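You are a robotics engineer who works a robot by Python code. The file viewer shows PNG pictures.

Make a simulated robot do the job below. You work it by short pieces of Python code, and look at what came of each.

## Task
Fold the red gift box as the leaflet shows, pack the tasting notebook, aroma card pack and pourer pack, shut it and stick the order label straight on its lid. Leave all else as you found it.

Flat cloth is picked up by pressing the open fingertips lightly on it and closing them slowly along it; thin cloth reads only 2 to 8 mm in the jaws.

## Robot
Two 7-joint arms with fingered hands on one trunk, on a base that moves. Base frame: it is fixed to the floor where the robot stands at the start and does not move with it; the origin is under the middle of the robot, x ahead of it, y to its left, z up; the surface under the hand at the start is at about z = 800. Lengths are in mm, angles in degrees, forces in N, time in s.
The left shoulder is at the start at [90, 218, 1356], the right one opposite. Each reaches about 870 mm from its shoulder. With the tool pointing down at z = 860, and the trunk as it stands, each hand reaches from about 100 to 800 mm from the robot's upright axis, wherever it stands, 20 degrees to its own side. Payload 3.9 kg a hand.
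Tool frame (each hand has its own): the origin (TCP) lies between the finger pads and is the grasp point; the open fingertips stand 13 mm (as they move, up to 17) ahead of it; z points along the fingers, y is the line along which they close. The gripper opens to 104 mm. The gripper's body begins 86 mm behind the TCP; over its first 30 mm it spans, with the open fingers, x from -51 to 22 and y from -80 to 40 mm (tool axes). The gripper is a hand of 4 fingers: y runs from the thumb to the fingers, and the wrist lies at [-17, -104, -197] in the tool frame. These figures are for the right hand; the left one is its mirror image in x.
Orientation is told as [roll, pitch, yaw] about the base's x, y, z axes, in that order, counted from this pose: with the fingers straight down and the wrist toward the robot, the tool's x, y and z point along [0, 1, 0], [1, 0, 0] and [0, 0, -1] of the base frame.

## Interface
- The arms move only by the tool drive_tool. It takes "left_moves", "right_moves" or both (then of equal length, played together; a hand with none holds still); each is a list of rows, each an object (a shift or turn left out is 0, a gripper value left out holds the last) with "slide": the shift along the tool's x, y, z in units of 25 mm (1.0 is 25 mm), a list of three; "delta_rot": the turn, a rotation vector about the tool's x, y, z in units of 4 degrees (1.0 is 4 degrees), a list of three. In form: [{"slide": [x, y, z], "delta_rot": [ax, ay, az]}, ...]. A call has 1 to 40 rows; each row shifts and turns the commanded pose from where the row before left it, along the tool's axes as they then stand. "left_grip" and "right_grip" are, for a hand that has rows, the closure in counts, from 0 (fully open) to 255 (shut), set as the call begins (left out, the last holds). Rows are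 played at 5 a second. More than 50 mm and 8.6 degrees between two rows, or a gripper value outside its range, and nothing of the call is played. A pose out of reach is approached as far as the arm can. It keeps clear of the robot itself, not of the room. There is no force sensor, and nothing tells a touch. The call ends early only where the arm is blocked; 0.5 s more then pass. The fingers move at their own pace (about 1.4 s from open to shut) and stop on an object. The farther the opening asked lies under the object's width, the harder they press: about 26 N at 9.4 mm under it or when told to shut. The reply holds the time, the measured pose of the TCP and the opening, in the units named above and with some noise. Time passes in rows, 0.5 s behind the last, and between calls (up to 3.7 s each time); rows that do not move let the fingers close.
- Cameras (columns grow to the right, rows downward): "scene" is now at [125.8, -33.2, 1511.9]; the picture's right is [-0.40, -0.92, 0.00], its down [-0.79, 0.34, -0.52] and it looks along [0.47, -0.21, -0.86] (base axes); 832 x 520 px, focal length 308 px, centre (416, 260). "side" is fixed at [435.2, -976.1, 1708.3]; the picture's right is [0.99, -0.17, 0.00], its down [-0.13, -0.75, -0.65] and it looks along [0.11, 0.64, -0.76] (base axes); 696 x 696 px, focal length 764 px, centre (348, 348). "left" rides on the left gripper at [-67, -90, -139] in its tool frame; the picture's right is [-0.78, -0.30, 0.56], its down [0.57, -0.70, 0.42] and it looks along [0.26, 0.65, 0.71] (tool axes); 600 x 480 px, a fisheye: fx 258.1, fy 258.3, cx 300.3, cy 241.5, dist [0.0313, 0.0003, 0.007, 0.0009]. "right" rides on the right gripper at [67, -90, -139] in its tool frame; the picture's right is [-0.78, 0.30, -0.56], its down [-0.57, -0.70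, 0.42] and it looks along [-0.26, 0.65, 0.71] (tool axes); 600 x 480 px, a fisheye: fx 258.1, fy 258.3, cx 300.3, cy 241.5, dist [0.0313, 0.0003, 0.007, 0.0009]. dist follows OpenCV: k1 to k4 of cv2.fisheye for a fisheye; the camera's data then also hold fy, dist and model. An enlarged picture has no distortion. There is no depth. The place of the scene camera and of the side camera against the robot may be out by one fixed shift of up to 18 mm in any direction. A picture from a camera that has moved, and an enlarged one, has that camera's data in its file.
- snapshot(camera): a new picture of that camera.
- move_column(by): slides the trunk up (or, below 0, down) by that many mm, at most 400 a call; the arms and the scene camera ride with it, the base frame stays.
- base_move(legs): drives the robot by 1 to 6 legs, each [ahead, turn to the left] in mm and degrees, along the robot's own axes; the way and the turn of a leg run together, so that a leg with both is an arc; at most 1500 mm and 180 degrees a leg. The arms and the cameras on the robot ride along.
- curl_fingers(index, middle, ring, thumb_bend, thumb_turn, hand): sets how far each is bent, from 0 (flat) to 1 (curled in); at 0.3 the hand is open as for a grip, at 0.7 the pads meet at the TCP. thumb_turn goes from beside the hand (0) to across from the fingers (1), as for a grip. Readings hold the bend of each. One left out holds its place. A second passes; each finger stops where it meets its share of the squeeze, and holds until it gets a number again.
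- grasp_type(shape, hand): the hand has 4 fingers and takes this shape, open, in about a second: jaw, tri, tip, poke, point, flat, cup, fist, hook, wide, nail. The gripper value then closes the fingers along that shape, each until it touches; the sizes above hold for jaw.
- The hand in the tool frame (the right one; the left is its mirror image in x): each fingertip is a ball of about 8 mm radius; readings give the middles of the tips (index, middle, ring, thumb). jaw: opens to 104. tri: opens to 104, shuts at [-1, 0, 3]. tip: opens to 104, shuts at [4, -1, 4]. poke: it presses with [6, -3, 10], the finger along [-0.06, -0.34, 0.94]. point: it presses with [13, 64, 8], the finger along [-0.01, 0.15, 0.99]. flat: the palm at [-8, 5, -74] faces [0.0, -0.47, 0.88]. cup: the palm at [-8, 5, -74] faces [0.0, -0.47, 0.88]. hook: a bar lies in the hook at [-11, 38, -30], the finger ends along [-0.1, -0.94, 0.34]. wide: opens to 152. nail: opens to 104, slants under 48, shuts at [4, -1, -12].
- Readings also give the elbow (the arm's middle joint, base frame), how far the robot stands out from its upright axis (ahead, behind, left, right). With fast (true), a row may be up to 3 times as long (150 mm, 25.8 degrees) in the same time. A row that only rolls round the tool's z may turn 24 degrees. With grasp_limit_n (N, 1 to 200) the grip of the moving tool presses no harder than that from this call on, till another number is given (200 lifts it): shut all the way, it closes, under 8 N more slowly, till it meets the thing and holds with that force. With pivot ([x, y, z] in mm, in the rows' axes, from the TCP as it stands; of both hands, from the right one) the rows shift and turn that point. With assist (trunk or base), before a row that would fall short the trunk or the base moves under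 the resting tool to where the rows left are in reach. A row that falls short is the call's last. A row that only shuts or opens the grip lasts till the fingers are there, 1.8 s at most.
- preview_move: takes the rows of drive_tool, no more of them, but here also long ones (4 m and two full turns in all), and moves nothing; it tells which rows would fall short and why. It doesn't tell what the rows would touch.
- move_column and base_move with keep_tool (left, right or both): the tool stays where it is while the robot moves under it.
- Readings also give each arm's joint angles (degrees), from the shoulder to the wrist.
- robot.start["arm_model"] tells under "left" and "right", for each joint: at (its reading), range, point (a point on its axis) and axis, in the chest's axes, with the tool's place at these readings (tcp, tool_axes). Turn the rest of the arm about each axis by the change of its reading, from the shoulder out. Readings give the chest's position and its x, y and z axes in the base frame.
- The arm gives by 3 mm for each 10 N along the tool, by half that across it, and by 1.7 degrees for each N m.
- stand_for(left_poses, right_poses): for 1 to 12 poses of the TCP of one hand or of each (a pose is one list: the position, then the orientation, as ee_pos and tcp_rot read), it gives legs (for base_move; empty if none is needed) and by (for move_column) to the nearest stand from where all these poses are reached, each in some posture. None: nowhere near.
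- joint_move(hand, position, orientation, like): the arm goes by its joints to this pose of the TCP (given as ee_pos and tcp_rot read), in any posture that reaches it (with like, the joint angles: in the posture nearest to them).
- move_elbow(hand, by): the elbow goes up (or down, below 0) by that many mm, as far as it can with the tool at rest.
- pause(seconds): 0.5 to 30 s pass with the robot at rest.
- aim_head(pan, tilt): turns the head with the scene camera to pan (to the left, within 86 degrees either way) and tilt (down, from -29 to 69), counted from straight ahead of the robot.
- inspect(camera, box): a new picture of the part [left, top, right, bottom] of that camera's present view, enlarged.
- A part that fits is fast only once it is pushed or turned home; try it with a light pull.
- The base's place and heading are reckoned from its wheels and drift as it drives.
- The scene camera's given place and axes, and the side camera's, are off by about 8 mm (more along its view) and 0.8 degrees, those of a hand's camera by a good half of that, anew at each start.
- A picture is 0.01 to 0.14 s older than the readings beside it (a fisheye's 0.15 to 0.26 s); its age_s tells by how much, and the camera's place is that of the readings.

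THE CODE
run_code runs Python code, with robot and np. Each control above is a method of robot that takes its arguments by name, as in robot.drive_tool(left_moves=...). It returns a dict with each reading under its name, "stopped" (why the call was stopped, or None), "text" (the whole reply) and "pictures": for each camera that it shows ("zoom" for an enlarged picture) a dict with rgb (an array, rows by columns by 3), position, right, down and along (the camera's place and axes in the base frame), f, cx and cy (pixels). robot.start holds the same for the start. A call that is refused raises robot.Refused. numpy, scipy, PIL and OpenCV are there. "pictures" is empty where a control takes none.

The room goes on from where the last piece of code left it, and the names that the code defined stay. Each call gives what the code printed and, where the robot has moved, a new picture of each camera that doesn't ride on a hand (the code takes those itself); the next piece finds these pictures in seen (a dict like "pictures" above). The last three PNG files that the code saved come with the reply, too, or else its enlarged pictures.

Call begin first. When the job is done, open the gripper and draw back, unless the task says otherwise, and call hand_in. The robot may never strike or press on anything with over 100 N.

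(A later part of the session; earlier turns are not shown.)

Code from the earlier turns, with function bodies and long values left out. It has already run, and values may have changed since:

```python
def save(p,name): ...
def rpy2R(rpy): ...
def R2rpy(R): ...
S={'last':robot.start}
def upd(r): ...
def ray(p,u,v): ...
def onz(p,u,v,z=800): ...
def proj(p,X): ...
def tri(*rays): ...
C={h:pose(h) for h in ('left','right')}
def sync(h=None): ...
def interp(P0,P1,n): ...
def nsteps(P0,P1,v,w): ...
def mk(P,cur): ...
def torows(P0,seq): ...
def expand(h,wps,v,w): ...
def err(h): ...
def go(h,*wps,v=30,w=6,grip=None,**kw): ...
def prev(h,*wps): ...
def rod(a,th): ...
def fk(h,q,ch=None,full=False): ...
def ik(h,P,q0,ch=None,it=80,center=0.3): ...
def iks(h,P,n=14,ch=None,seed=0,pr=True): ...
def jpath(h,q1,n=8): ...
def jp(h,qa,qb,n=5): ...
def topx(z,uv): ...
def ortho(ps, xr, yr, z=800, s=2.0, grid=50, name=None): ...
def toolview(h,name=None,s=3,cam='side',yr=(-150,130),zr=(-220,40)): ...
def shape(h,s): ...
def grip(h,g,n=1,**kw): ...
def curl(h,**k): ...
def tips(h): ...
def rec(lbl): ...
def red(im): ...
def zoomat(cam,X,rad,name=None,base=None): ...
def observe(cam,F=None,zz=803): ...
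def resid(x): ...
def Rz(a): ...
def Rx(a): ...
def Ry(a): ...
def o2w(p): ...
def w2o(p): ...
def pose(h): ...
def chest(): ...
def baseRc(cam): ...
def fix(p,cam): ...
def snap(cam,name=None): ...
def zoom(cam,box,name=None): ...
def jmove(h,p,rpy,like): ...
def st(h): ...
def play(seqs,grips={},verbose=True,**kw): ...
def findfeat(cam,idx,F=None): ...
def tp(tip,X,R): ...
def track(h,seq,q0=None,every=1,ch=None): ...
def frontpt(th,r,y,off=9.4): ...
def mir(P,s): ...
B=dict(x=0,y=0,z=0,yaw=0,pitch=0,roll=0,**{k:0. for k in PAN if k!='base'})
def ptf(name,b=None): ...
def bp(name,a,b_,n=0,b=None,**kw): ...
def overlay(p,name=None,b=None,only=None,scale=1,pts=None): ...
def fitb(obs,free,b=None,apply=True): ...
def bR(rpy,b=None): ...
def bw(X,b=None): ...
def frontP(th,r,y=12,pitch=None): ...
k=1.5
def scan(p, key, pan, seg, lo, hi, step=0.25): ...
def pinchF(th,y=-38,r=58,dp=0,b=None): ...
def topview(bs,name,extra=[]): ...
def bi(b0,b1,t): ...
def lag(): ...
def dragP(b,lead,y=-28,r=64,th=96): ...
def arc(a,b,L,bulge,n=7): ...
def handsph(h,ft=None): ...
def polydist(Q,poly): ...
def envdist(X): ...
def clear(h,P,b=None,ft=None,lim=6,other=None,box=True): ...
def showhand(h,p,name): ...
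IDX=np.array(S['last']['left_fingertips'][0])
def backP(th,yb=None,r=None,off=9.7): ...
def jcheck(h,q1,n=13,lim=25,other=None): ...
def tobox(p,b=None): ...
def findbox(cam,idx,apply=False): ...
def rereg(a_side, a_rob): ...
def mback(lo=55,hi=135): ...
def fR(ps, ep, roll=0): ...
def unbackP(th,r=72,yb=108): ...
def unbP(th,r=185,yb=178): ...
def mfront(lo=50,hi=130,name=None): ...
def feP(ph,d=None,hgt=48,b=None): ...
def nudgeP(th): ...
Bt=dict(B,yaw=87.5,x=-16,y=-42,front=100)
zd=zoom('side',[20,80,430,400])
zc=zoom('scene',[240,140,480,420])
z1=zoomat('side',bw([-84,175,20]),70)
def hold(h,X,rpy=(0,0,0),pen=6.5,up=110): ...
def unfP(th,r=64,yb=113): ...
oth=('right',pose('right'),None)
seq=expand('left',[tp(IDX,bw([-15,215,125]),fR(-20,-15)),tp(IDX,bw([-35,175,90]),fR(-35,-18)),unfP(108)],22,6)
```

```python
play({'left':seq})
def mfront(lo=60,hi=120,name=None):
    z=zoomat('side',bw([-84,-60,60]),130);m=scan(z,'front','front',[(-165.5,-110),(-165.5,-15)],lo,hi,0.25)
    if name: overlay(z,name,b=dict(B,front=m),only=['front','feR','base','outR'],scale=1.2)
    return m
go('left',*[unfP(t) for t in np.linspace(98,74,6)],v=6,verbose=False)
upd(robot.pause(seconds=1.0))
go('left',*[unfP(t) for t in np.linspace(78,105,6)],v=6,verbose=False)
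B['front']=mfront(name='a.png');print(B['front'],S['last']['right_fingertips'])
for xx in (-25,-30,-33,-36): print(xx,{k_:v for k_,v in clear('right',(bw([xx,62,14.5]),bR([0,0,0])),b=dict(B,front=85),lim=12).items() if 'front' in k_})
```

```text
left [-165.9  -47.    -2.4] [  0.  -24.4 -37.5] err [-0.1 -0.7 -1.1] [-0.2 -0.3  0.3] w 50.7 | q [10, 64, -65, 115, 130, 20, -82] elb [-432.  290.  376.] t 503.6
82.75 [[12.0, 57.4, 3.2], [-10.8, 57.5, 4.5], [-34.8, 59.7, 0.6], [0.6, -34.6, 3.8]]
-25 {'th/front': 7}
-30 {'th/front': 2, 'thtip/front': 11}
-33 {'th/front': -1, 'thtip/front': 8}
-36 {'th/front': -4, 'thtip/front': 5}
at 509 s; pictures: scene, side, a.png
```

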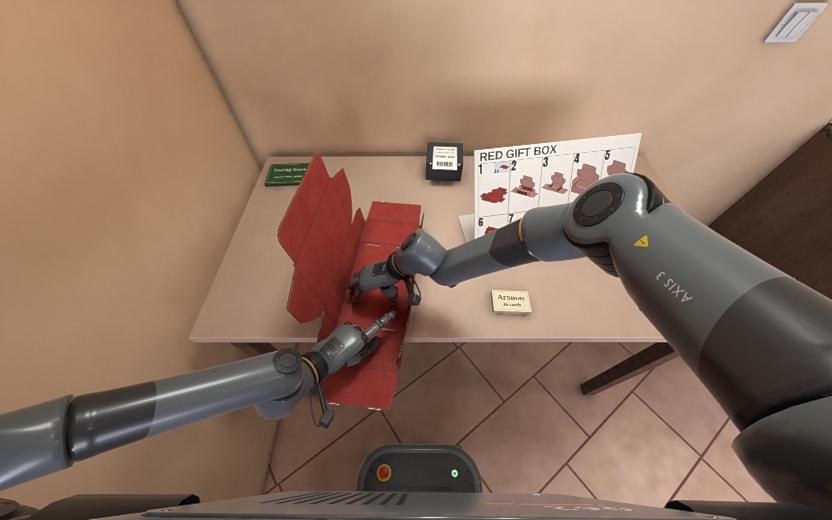

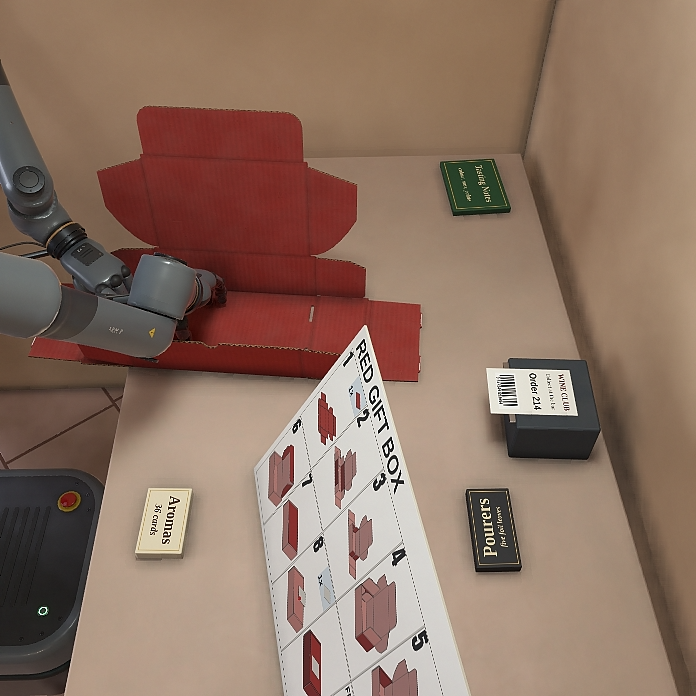

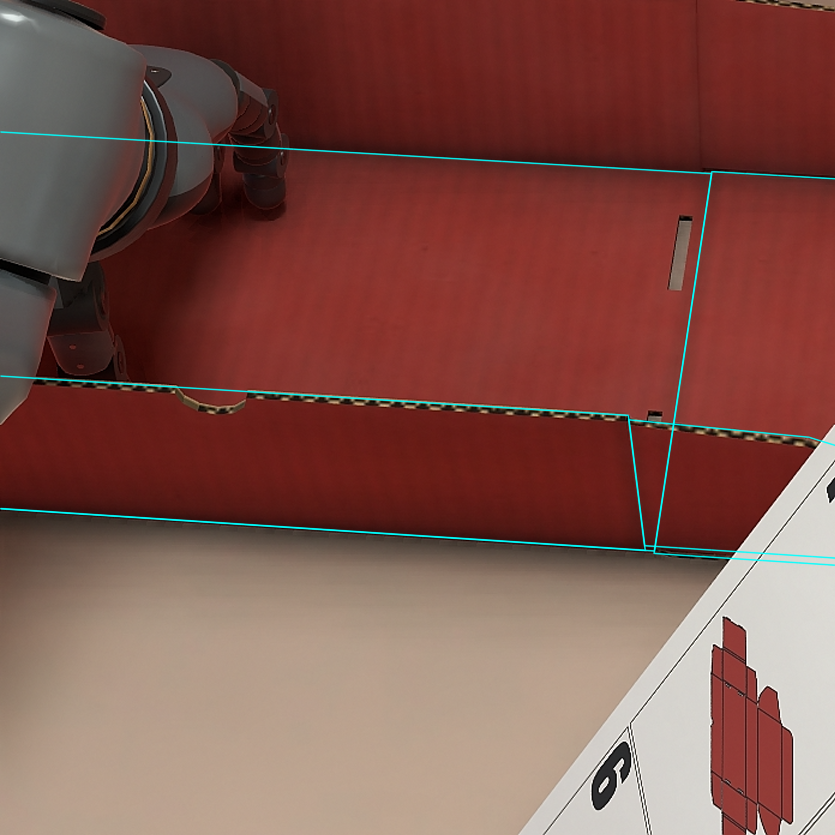

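```python
B['front']=83
def feP(ph,d=None,hgt=24,b=None):
    d=np.interp(ph,[0,130],[68,54]) if d is None else d
    ps=B['yaw']+np.interp(ph,[0,60,120],[-55,-68,-78]);ep=np.interp(ph,[0,60,120],[-48,-45,-38])
    return tp(IDX,bp('feL',-84.5-hgt,128+d,-9.7,b=b,feL=ph),fR(ps,ep))
Bf=dict(B,front=85)
go('left',tp(IDX,bw([-45,170,100]),fR(-30,-20)),tp(IDX,bw([-60,190,135]),fR(-10,-30)),v=22)
go('right',(C['right'][0]+[0,0,12],None),v=6,verbose=False)
go('right',(bw([-33,62,20]),None),v=5,verbose=False);go('right',(bw([-33,62,7.5]),None),v=5)
oth=('right',pose('right'),None)
for ph in (-20,7,30,60,90,110,125): print(ph,clear('left',feP(ph,b=Bf),b=dict(Bf,feL=max(ph,7)),other=oth,lim=8))
Pab=feP(-20,b=Bf);seq=expand('left',[(Pab[0]+[0,0,95],Pab[1]),Pab],22,6)
for i,P in enumerate(seq): 
    c=clear('left',P,other=oth,lim=6)
    if c: print(i,c)
play({'left':seq})
go('left',*[feP(p_,b=Bf) for p_ in range(-10,41,5)],v=8)
z1=zoomat('side',bw([-70,160,30]),110);overlay(z1,'a.png',b=dict(Bf,feL=38),only=['feL','outL','front'],scale=1.3)
zc1=zoom('scene',[300,250,480,420]);overlay(zc1,'b.png',b=dict(Bf,feL=38),only=['front','feL','base','outL'],scale=1.5);
```

```text
left [-278.1  -73.9   93.1] [ -0.4 -12.4 -10. ] err [-1.8 -2.   1.2] [-0.5 -0.3 -0.1] w 50.6 | q [-35, 48, -34, 144, 159, 48, -130] elb [-624.  236.  351.] t 511.7
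right [-62.2 -88.5  14.3] [ 0.1  0.3 84.2] err [-0.4  1.7  6.8] [-0.3  0.1  0. ] w 77.7 | q [76, 20, -126, 70, 6, 10, 76] elb [-181. -413.  449.] t 515.0
-20 {}
7 {'idx/feL': 0, 'idxtip/feL': 0}
30 {'idx/feL': 2, 'idxtip/feL': 0}
60 {'idx/feL': 3, 'idxtip/feL': 0}
90 {'idx/feL': 5, 'idxtip/feL': 0}
110 {'idx/feL': 5, 'idxtip/feL': 0}
125 {'idx/feL': 5, 'idxtip/feL': 0}
left [-289.5 -197.2    7.9] [-0.2  5.7 29.4] err [ 0.5 -1.6 -1. ] [-0.  -0.4  0.2] w 50.6 | q [-30, 3, -48, 116, 134, 79, -113] elb [-613.   26.  260.] t 518.6
left [-281.2 -116.    10.2] [-0.2  3.9 20.6] err [-0.   0.2 -1.1] [-0.2 -0.2  0.1] w 53.4 | q [-31, 18, -40, 126, 148, 71, -121] elb [-624.  101.  272.] t 521.5
at 522 s; pictures: scene, side, a.png, b.png
```

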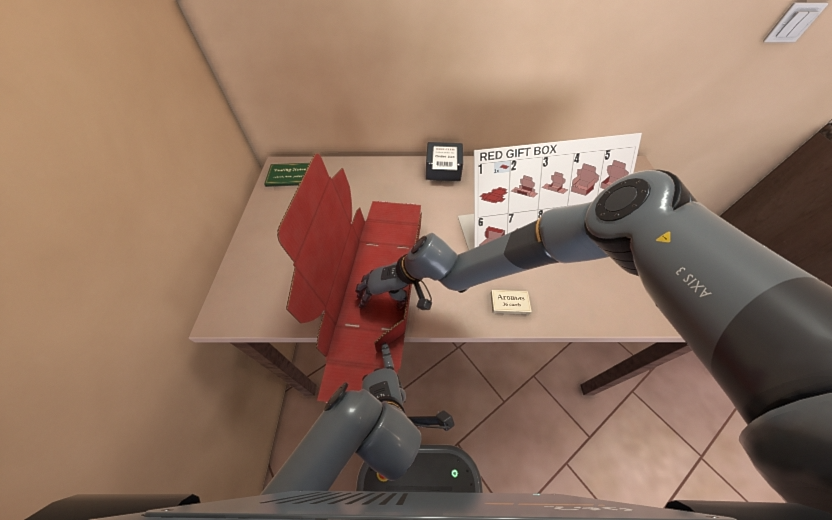

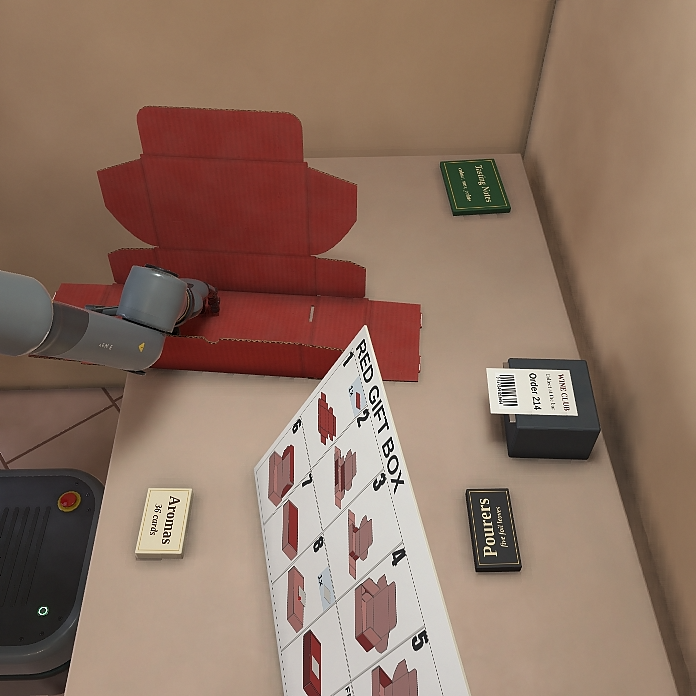

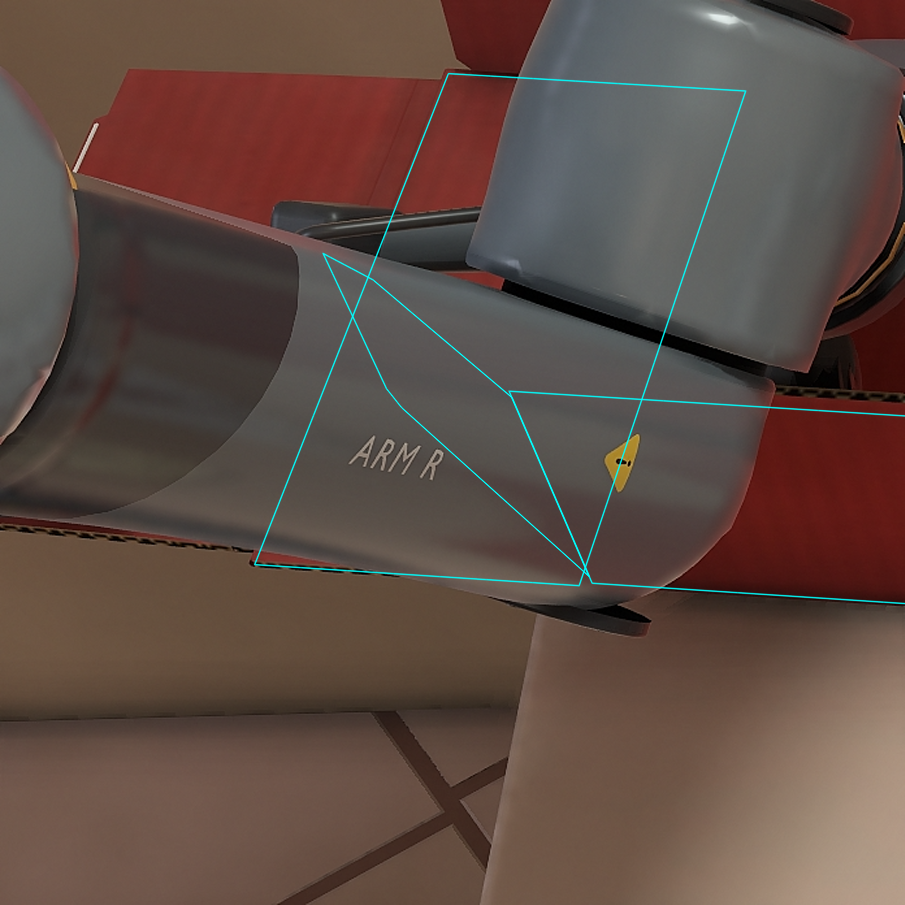

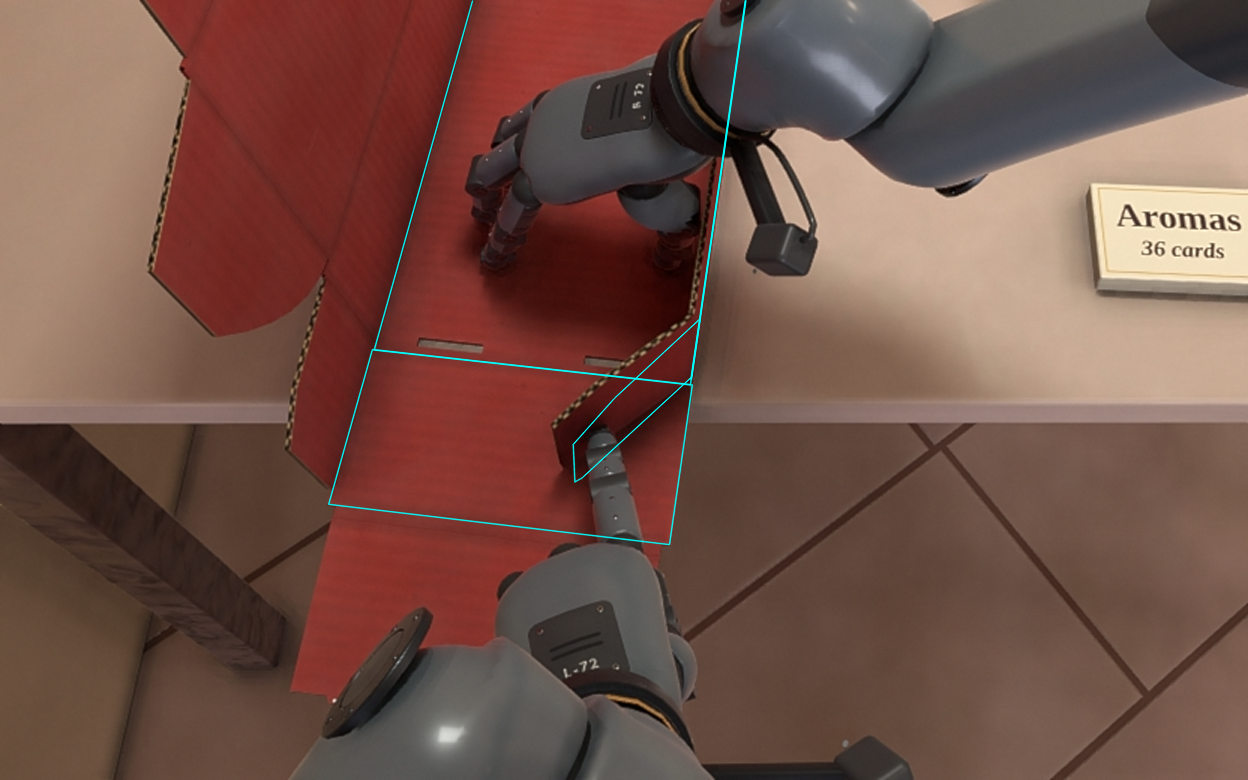

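```python
def feP(ph,d=None,hgt=24,b=None):
    d=np.interp(ph,[0,130],[68,54]) if d is None else d
    ps=B['yaw']+np.interp(ph,[0,40,120],[-55,-63.7,-64]);ep=np.interp(ph,[0,40,120],[-48,-46,-36])
    return tp(IDX,bp('feL',-84.5-hgt,128+d,-9.7,b=b,feL=ph),fR(ps,ep))
Bf=dict(B,front=87)
go('left',*[feP(p_,b=Bf) for p_ in range(45,121,5)],v=8)
zc1=zoom('scene',[300,250,480,420]);overlay(zc1,'a.png',b=dict(Bf,feL=120),only=['front','feL','base','outL'],scale=1.5)
upd(robot.pause(seconds=4))
go('left',*[feP(p_,b=Bf) for p_ in range(115,55,-5)],v=6)
go('left',tp(IDX,bw([-30,215,90]),fR(10,-22)),v=20)
zc=zoom('scene',[300,250,480,420]);overlay(zc,'b.png',b=dict(Bf,feL=90),only=['front','feL','base','outL'],scale=1.5);
```

```text
left [-201.7 -103.1   -5. ] [-0.1 -6.  20.4] err [-0.3 -1.3  0.5] [-0.1 -0.   0.2] w 56.2 | q [-22, 16, -38, 116, 142, 66, -117] elb [-580.   98.  248.] t 525.2
left [-262.7 -102.5    7. ] [-0.4  1.4 20.5] err [ 0.4 -0.9  0.3] [-0.3 -0.2  0.1] w 50.3 | q [-30, 19, -38, 124, 148, 69, -120] elb [-617.  112.  270.] t 532.3
left [-295.7  -69.5   34.6] [ -0.1 -20.3  10.3] err [ 1.6 -0.3 -0.4] [-0.  -0.3  0.3] w 50.3 | q [-41, 33, -46, 131, 116, 54, -101] elb [-668.  162.  329.] t 533.7
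at 534 s; pictures: scene, side, a.png, b.png
```

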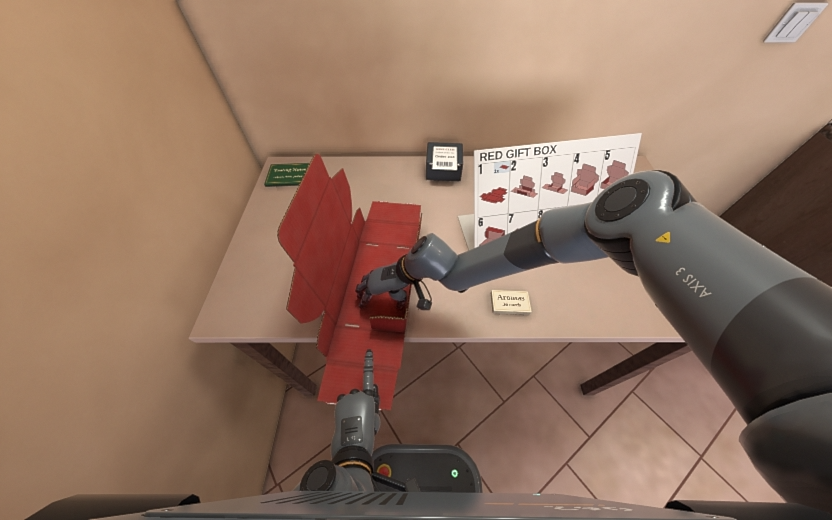

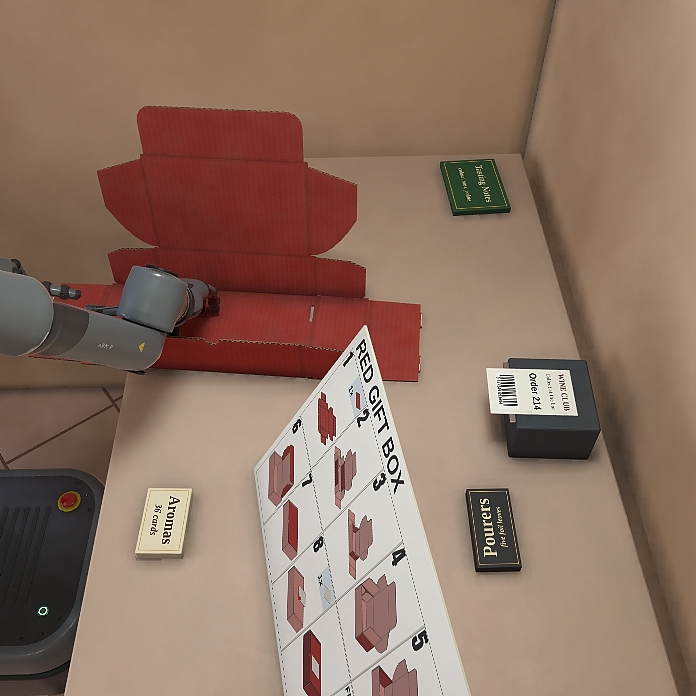

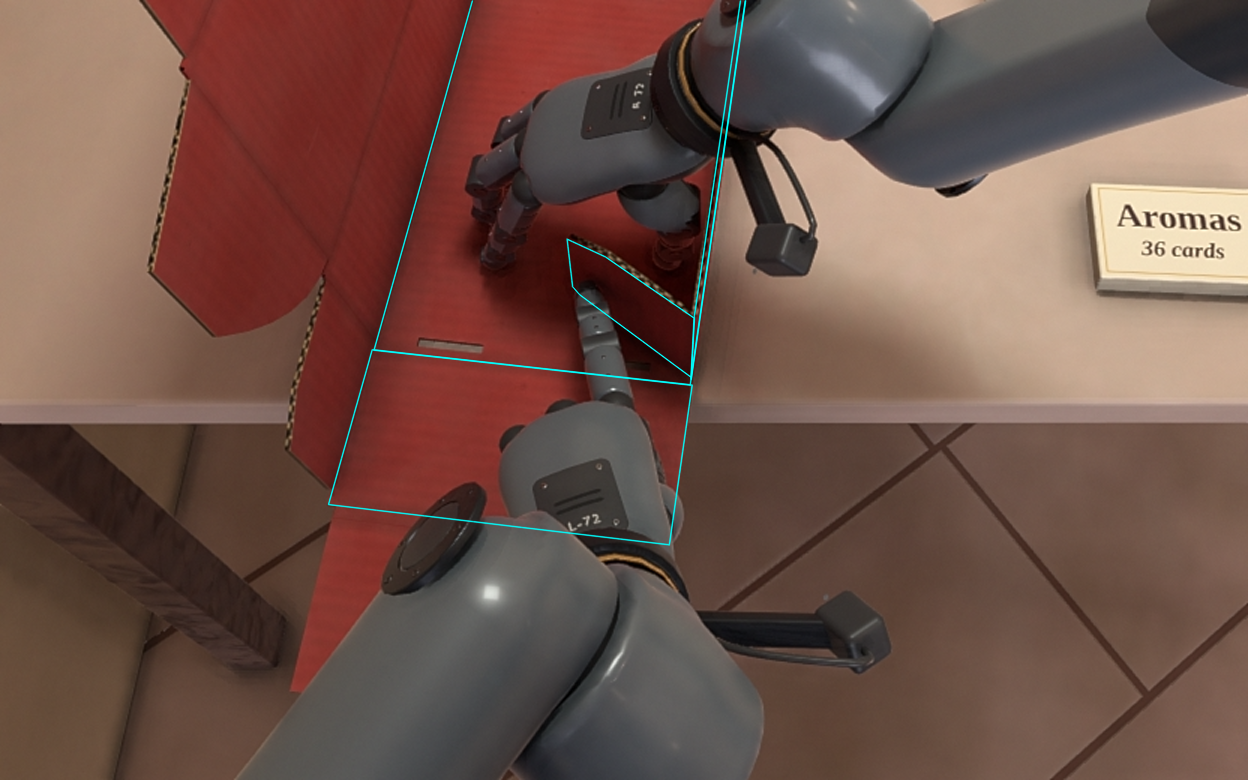

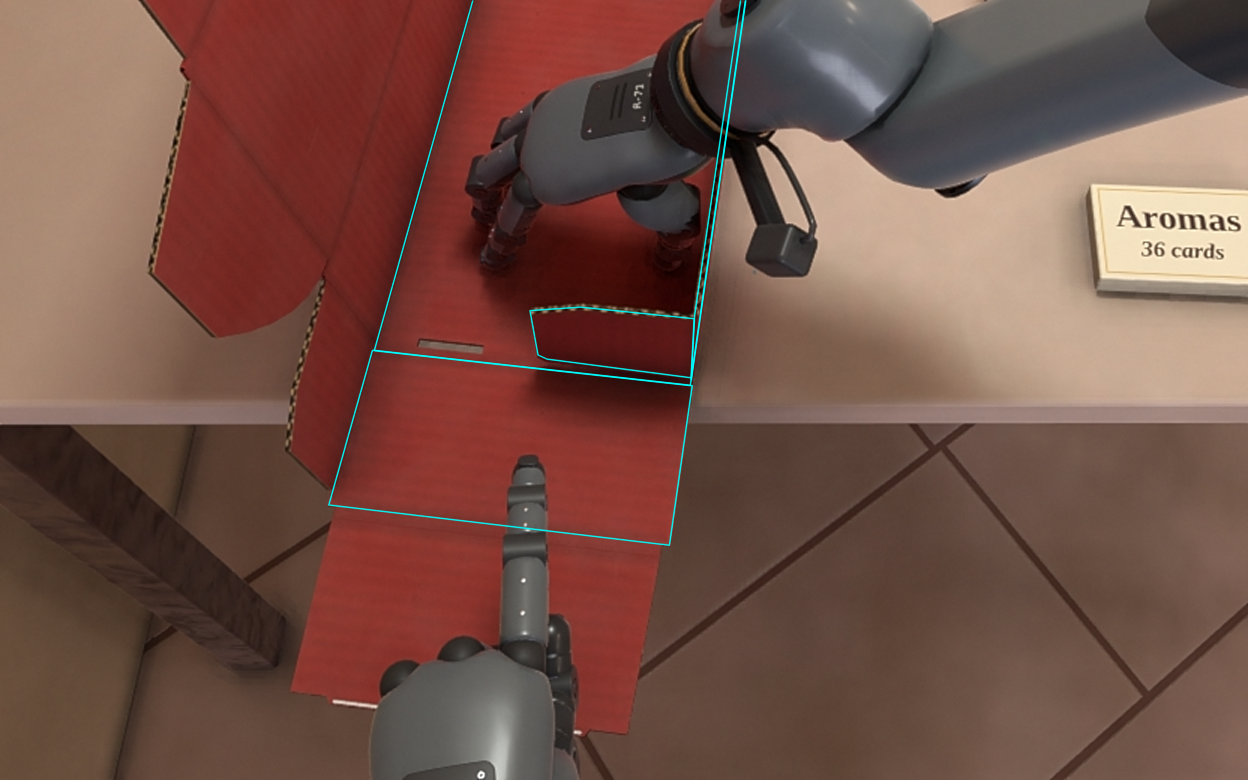

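```python
B.update(feL=90,front=87)
for xx in (0,5,10,15): print(xx,{k_:v for k_,v in clear('right',(bw([xx,58,14.5]),bR([0,0,0])),b=dict(B,back=86),lim=12).items() if 'table' not in k_ and 'base' not in k_})
def beP(ph,d=None,hgt=24,b=None):
    d=np.interp(ph,[0,130],[68,54]) if d is None else d
    ps=B['yaw']+np.interp(ph,[0,60,120],[-122,-108,-95]);ep=np.interp(ph,[0,60,120],[-32,-32,-30])
    return tp(IDX,bp('beL',84.5+hgt,128+d,-9.7,b=b,beL=ph),fR(ps,ep))
Bb=dict(B,back=86)
oth=('right',(bw([9,58,14.5]),bR([0,0,0])),None)
for ph in (-20,0,30,60,90,110,125): print(ph,clear('left',beP(ph,b=Bb),b=dict(Bb,beL=max(ph,0)),other=oth,lim=10))
W1=tp(IDX,bw([20,250,75]),fR(-10,-20));W2=tp(IDX,bw([118,245,50]),fR(-38,-28))
seq=expand('left',[W1,W2,beP(-20,b=Bb)],22,6)
for i,P in enumerate(seq): 
    c=clear('left',P,other=oth,lim=8)
    if c: print(i,c)
track('left',seq+[beP(p_,b=Bb) for p_ in range(0,126,15)],every=3);
```

```text
0 {}
5 {'mid/back': 7, 'midtip/back': 10, 'ring/back': 8, 'ringtip/back': 11}
10 {'idx/back': 9, 'idxtip/back': 8, 'mid/back': 2, 'midtip/back': 5, 'ring/back': 3, 'ringtip/back': 6}
15 {'idx/back': 4, 'idxtip/back': 3, 'mid/back': -3, 'midtip/back': 0, 'ring/back': -1, 'ringtip/back': 1, 'mid/lid': 12}
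-20 {}
0 {'idx/beL': 3, 'idxtip/beL': 0}
30 {'idx/beL': 6, 'idxtip/beL': 0, 'thtip/inL': 8}
60 {'idx/beL': 7, 'idxtip/beL': 0, 'th/inL': 7, 'thtip/inL': 8}
90 {'idx/beL': 7, 'idxtip/beL': 0, 'th/outL': 7, 'thtip/outL': 8, 'th/spL': 6, 'th/inL': 6}
110 {'idx/beL': 7, 'idxtip/beL': 0, 'th/outL': 5, 'thtip/outL': 7, 'th/spL': 8, 'th/inL': 9}
125 {'idx/beL': 6, 'idxtip/beL': 0, 'th/outL': 4, 'thtip/outL': 6, 'th/spL': 10}
0 [-37.  43. -47. 132. 119.  53. -97.] e0 mg12 el [-646.  211.  342.] wr [-470.  -46.  178.]
3 [-29.  67. -54. 132. 114.  47. -77.] e0 mg12 el [-580.  293.  405.] wr [-484.   58.  160.]
6 [-18.  82. -60. 130. 112.  37. -65.] e0 mg14 el [-525.  324.  458.] wr [-449.  144.  165.]
9 [-13.  89. -62. 123.  92.  26. -44.] e0 mg21 el [-504.  332.  491.] wr [-409.  225.  168.]
12 [ -8.  86. -60. 117.  88.  14. -39.] e0 mg27 el [-493.  330.  474.] wr [-352.  243.  162.]
15 [  7.  84. -72. 120. 126.  18. -70.] e0 mg24 el [-457.  328.  467.] wr [-351.  190.  161.]
18 [ 19.  77. -82. 123. 146.  35. -80.] e0 mg18 el [-421.  316.  442.] wr [-353.  114.  164.]
21 [ 22.  70. -81. 120. 154.  45. -81.] e0 mg10 el [-400.  299.  411.] wr [-331.   67.  159.]
22 [ 22.  68. -79. 119. 156.  48. -81.] e0 mg8 el [-397.  295.  403.] wr [-323.   58.  156.]
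at 534 s; pictures: none, as the robot has not moved
```

```python
def beP(ph,d=None,hgt=25,b=None):
    d=np.interp(ph,[0,130],[68,54]) if d is None else d
    ps=B['yaw']+np.interp(ph,[0,60,120],[-122,-105,-85]);ep=np.interp(ph,[0,60,120],[-36,-37,-35])
    return tp(IDX,bp('beL',84.5+hgt,128+d,-9.7,b=b,beL=ph),fR(ps,ep))
go('right',(C['right'][0]+[0,0,13],None),v=6,verbose=False)
go('right',(bw([11,56,20]),None),v=8,verbose=False);go('right',(bw([11,56,7.5]),None),v=5)
go('left',W1,W2,beP(-20,b=Bb),v=22)
go('left',*[beP(p_,b=Bb) for p_ in range(-10,41,5)],v=8)
zc1=zoom('scene',[280,240,460,410]);overlay(zc1,'b.png',b=dict(Bb,beL=40),only=['back','beL','base','outL'],scale=1.5);
```

```text
right [-51.1 -46.5  14.2] [ 0.   0.3 84.2] err [0.2 0.5 6.7] [-0.3  0.   0. ] w 77.9 | q [77, 11, -128, 60, 10, 14, 79] elb [-185. -367.  446.] t 537.5
left [-236.3  143.8   -9.5] [ -0.1  -6.3 -37.7] err [-1.   0.1  0. ] [-0.3 -0.2  0.1] w 50.3 | q [-33, 64, -23, 116, 65, -15, -31] elb [-584.  294.  403.] t 540.9
left [-249.4   63.7   -3. ] [ -0.2  -5.5 -26.4] err [-0.1 -0.5  0.8] [-0.3 -0.1  0.1] w 52.9 | q [-42, 32, -18, 122, 26, -30, -15] elb [-668.  168.  330.] t 543.8
at 544 s; pictures: scene, side, b.png
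```

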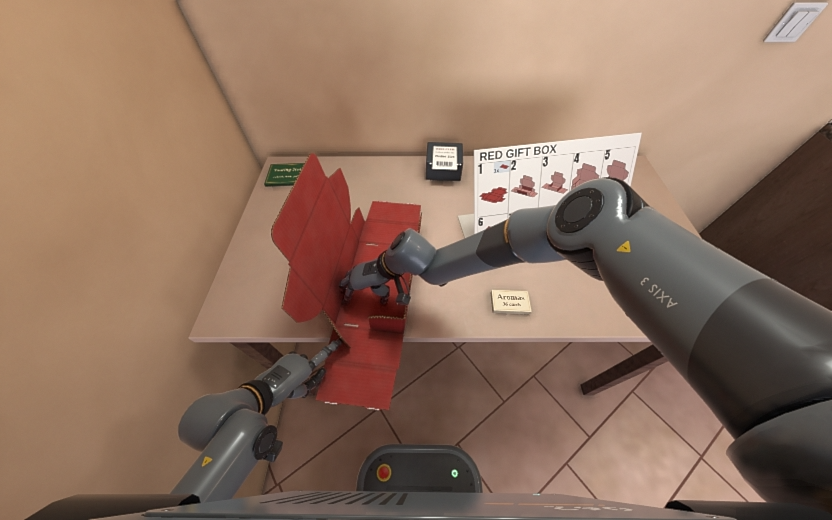

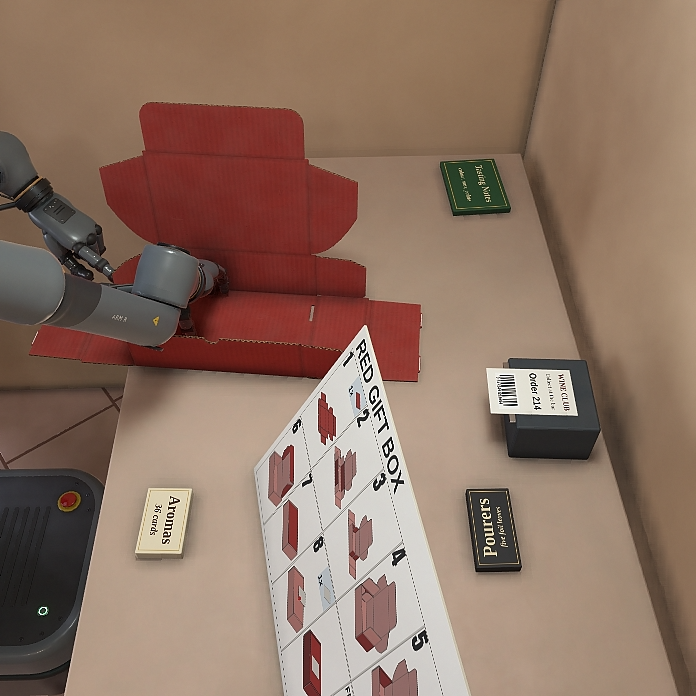

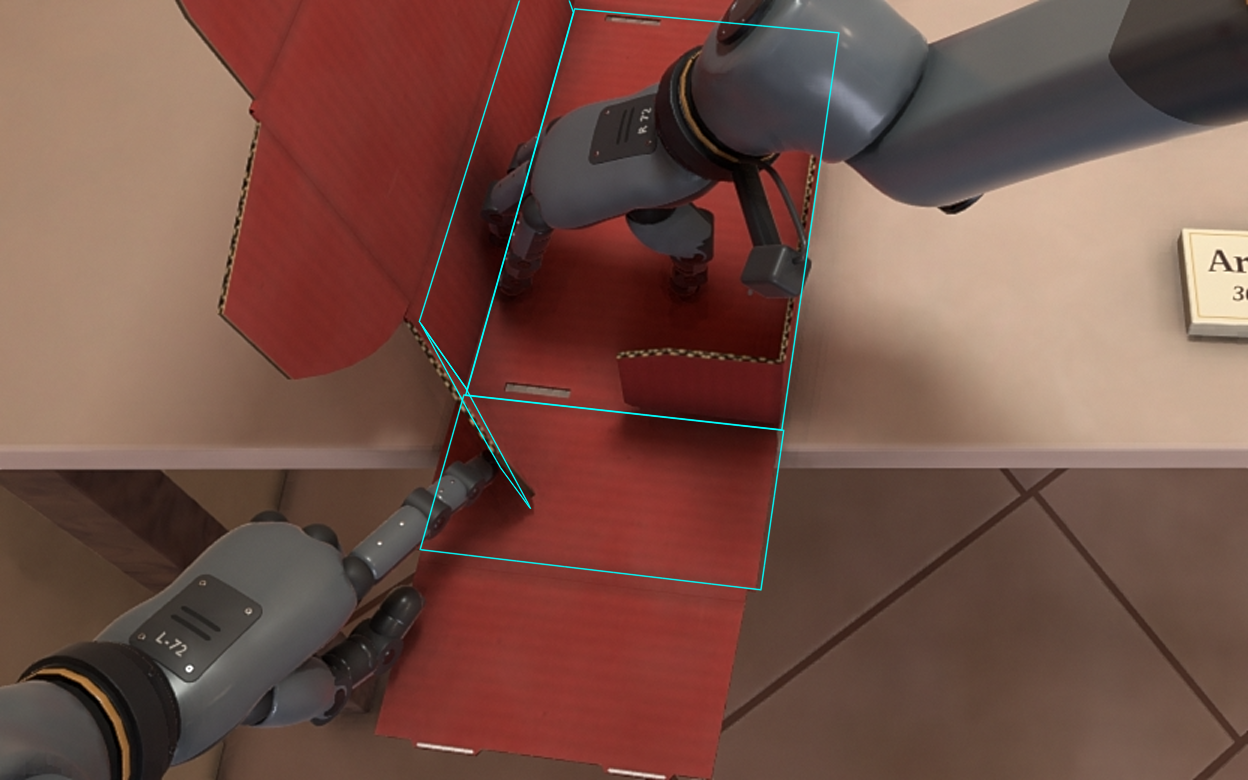

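```python
Bb=dict(B,back=82)
go('left',*[beP(p_,b=Bb) for p_ in range(45,121,5)],v=8)
zc1=zoom('scene',[280,240,460,410]);overlay(zc1,'a.png',b=dict(Bb,beL=120),only=['back','beL','base','outL'],scale=1.5)
upd(robot.pause(seconds=4))
go('left',*[beP(p_,b=Bb) for p_ in range(115,55,-5)],v=6)
go('left',tp(IDX,bw([40,230,70]),fR(-12,-25)),v=20)
zc=zoom('scene',[280,240,460,410]);overlay(zc,'b.png',b=dict(Bb,beL=90),only=['back','beL','feL','base','outL'],scale=1.5);
```

```text
left [-193.8    0.4    0. ] [ 0.  -7.2 -0.7] err [-0.4 -1.   1.7] [-0.  -0.2  0.1] w 54.7 | q [-40, 1, -23, 113, -22, -33, 17] elb [-653.   20.  281.] t 547.7
left [-240.9   41.2    0.4] [ -0.   -5.3 -20.8] err [-0.6 -0.9 -0.5] [-0.1 -0.3  0. ] w 50.7 | q [-39, 36, -27, 120, 1, -27, 15] elb [-653.  186.  326.] t 555.5
left [-299.    31.7   18.3] [  0.1 -17.6 -12.2] err [ 1.8 -2.  -1. ] [-0.  -0.6 -0.2] w 50.7 | q [-60, 19, -22, 120, -12, -4, 10] elb [-738.   84.  369.] t 556.9
at 557 s; pictures: scene, side, a.png, b.png
```

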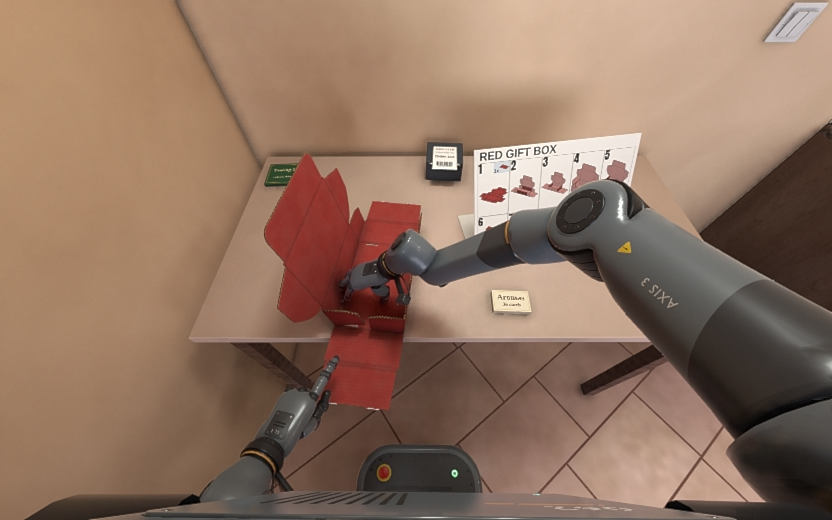

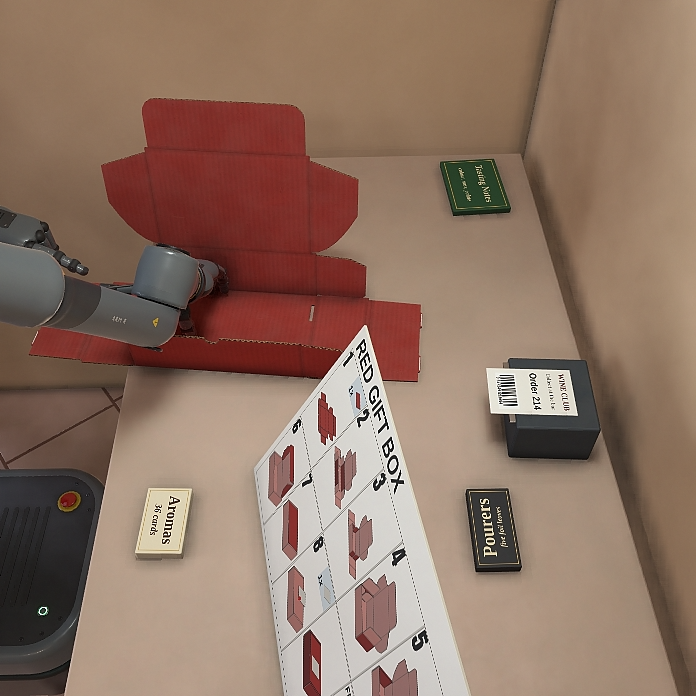

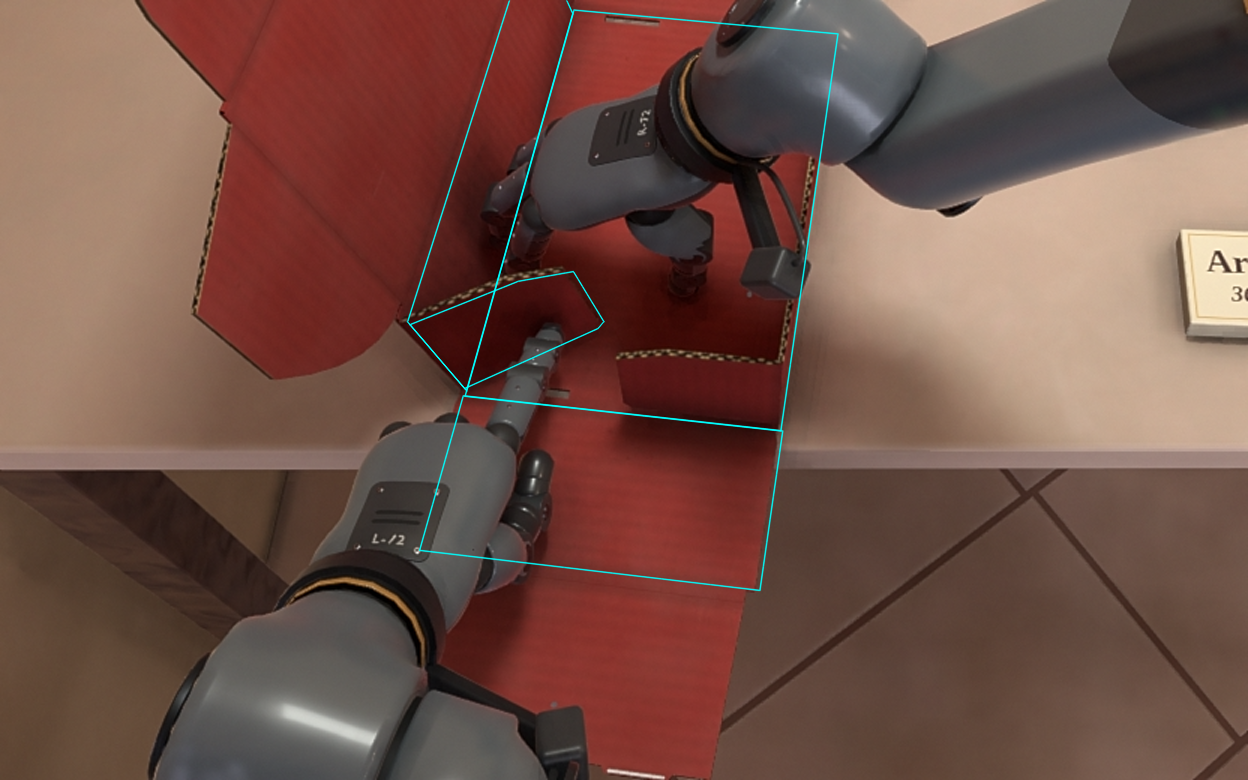

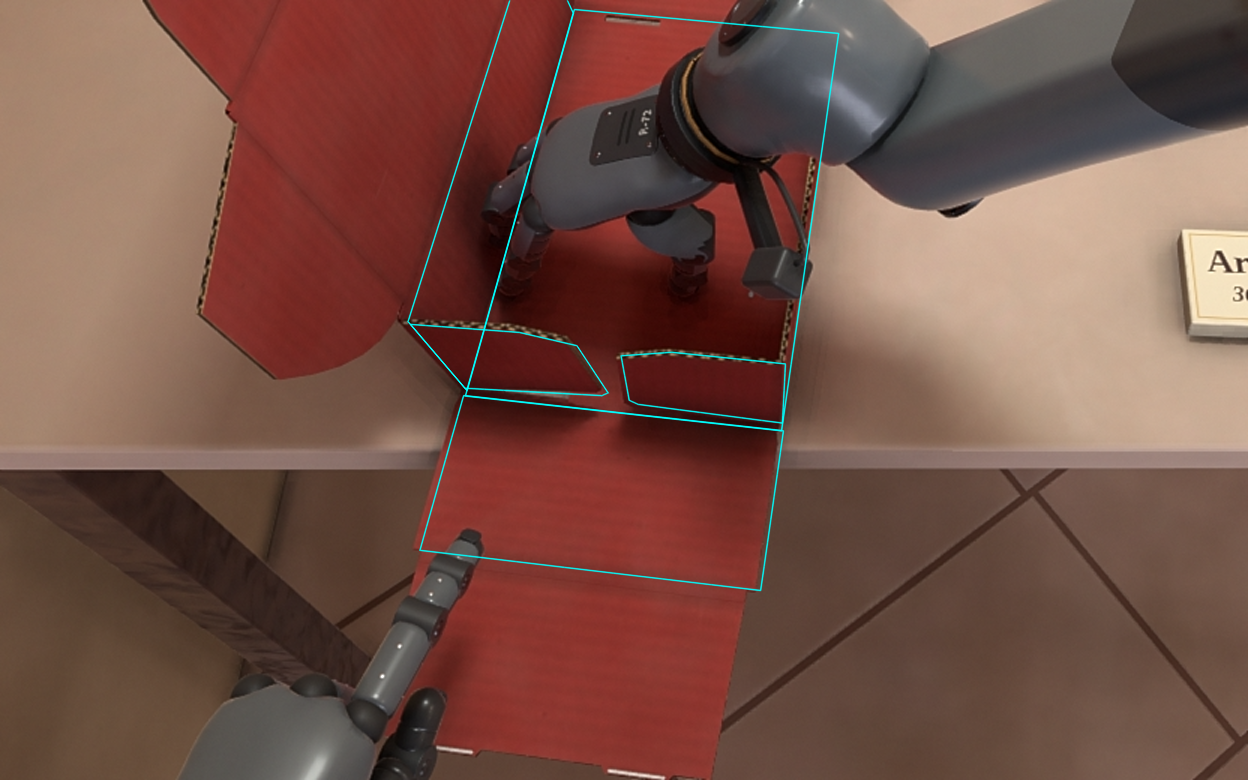

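```python
B.update(beL=90,back=80.5)
go('right',(C['right'][0]+[0,0,13],None),v=6,verbose=False)
go('right',(bw([-10,50,22]),None),v=8,verbose=False);go('right',(bw([-10,50,60]),None),v=15,verbose=False)
go('left',(C['left'][0]+[0,40,50],None),v=20,verbose=False)
r=upd(robot.move_column(by=-35));sync();st('left');st('right')
hold('right',[-10,50],up=10)
oth=('right',pose('right'),None)
def nbP(th): return tp(IDX,bp('back',84.5+62,108,-9.7,back=th),fR(B['yaw']-130,-15))
def sideP(th,r=None,xb=5):
    r=np.interp(th,[0,90],[68,58]) if r is None else r
    return tp(IDX,bp('outL',xb,131+r,-9.7,outL=th),fR(B['yaw']-100,np.interp(th,[0,45,90],[14,0,-12])))
Wn=tp(IDX,bw([125,215,70]),fR(-40,-15))
s1=expand('left',[Wn,nbP(70)],22,6);s1b=[nbP(80),nbP(90),nbP(70)]
Wd=tp(IDX,bw([135,205,40]),fR(-35,0));We=tp(IDX,bw([135,205,-35]),fR(-25,14));Wf=tp(IDX,bw([5,199,-28]),fR(B['yaw']-100,14))
C0=C['left'];C['left']=nbP(70);s2=expand('left',[Wd,We,Wf,sideP(0)],22,6);C['left']=C0
for i,P in enumerate(s1+s2): 
    c=clear('left',P,other=oth,lim=8)
    if c: print(i,c)
for th in (0,20,45,70,90): print(th,clear('left',sideP(th),b=dict(B,outL=th),other=oth,lim=8))
track('left',s1+s1b+s2+[sideP(t) for t in range(0,91,15)],every=4);
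```

```text
left [-300.9   73.4   34.2] [ -0.1 -17.4 -12.1] err [0. 0. 0.] [0. 0. 0.] w 50.7 | q [-64, 29, -17, 130, -9, -6, 17] elb [-746.  130.  372.] t 563.0
right [-47.5 -67.1  25.9] [-0.  -0.1 84.4] err [0. 0. 0.] [0. 0. 0.] w 76.0 | q [83, 20, -126, 72, 5, 12, 83] elb [-172. -401.  455.] t 563.0
right [-47.5 -68.9  14.3] [-0.1 -0.2 84.4] err [-0.  -0.4  6.3] [ 0.2 -0.1  0.2] w 76.4 | q [81, 19, -126, 70, 6, 13, 82] elb [-175. -399.  440.] t 565.0
28 {'idx/outL': -4, 'idxtip/outL': 0, 'idx/spL': -4, 'idxtip/spL': 7, 'idx/inL': -4}
0 {'idx/outL': -4, 'idxtip/outL': 0, 'idx/spL': -4, 'idxtip/spL': 7, 'idx/inL': -4}
20 {'idx/outL': 0, 'idxtip/outL': 0, 'idx/spL': 0, 'idx/inL': 2}
45 {'idx/outL': 4, 'idxtip/outL': 0, 'idx/spL': 5, 'idx/inL': 8}
70 {'idxtip/outL': 0}
90 {'idxtip/beL': 6, 'idxtip/outL': 1}
0 [-60.  39. -16. 126.  -6.  -0.  21.] e0 mg6 el [-726.  179.  374.] wr [-440.  154.  179.]
4 [-40.  64. -24. 103.   1.  29.  28.] e0 mg26 el [-613.  286.  385.] wr [-373.  274.  133.]
8 [-20.  67. -37.  96.   4.  28.  32.] e0 mg46 el [-541.  300.  363.] wr [-289.  271.  124.]
12 [-11.  67. -44.  95.   5.  25.  33.] e0 mg49 el [-507.  301.  355.] wr [-249.  249.  127.]
16 [-22.  59. -38.  89.  14.  38.  18.] e0 mg44 el [-559.  279.  333.] wr [-331.  272.   69.]
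20 [-21.  46. -42.  72.  22.  57.   6.] e0 mg45 el [-566.  234.  283.] wr [-394.  256.  -21.]
24 [-10.  28. -49.  45.  28.  74.   2.] e0 mg41 el [-522.  161.  224.] wr [-408.  206. -103.]
28 [-17.  24. -46.  59.  30.  65. -11.] e0 mg47 el [-559.  139.  223.] wr [-424.  111.  -99.]
32 [-22.  24. -47.  71.  34.  60. -20.] e0 mg44 el [-582.  138.  230.] wr [-431.   64.  -78.]
36 [-41.  29. -31. 113.  48.  17. -41.] e0 mg25 el [-670.  149.  284.] wr [-410.   63.   63.]
38 [-46.  11. -20. 120.  40.  -9. -44.] e0 mg20 el [-687.   64.  273.] wr [-377.   59.  109.]
at 565 s; pictures: scene, side
```

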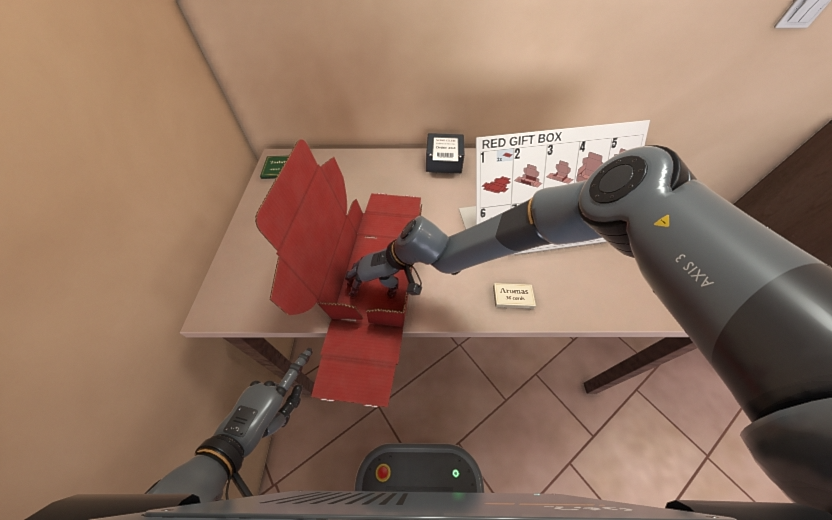

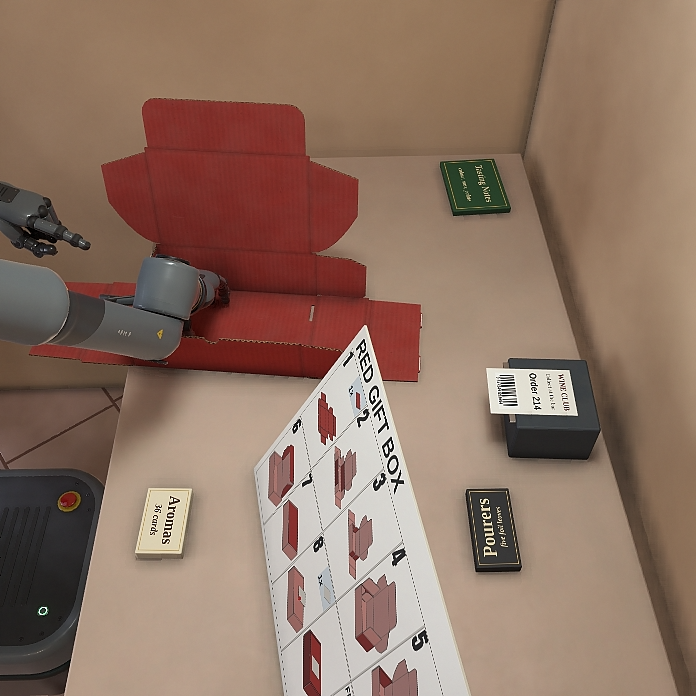

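```python
def mback(lo=65,hi=115):
    z=zoomat('scene',bp('tuck',380,0),200);return scan(z,'back','tuck',[(406,90),(406,-90)],lo,hi,0.2)
play({'left':s1})
go('left',nbP(78),nbP(85),nbP(91),v=4,verbose=False);upd(robot.pause(seconds=1));print('held',mback())
go('left',nbP(72),v=5,verbose=False)
B['back']=mback();B['front']=mfront();print(B['back'],B['front'])
zc=zoom('scene',[240,130,460,420]);overlay(zc,'b.png',scale=1.5);
```

```text
left [-131.1  126.   -10.4] [  0.1 -27.1 -45.5] err [ 1.2 -0.9 -2.1] [-0.  -0.1  0.3] w 50.5 | q [-11, 65, -42, 89, 1, 29, 37] elb [-505.  296.  346.] t 568.4
held 89.80000000000035
90.00000000000036 88.5
at 573 s; pictures: scene, side, b.png
```

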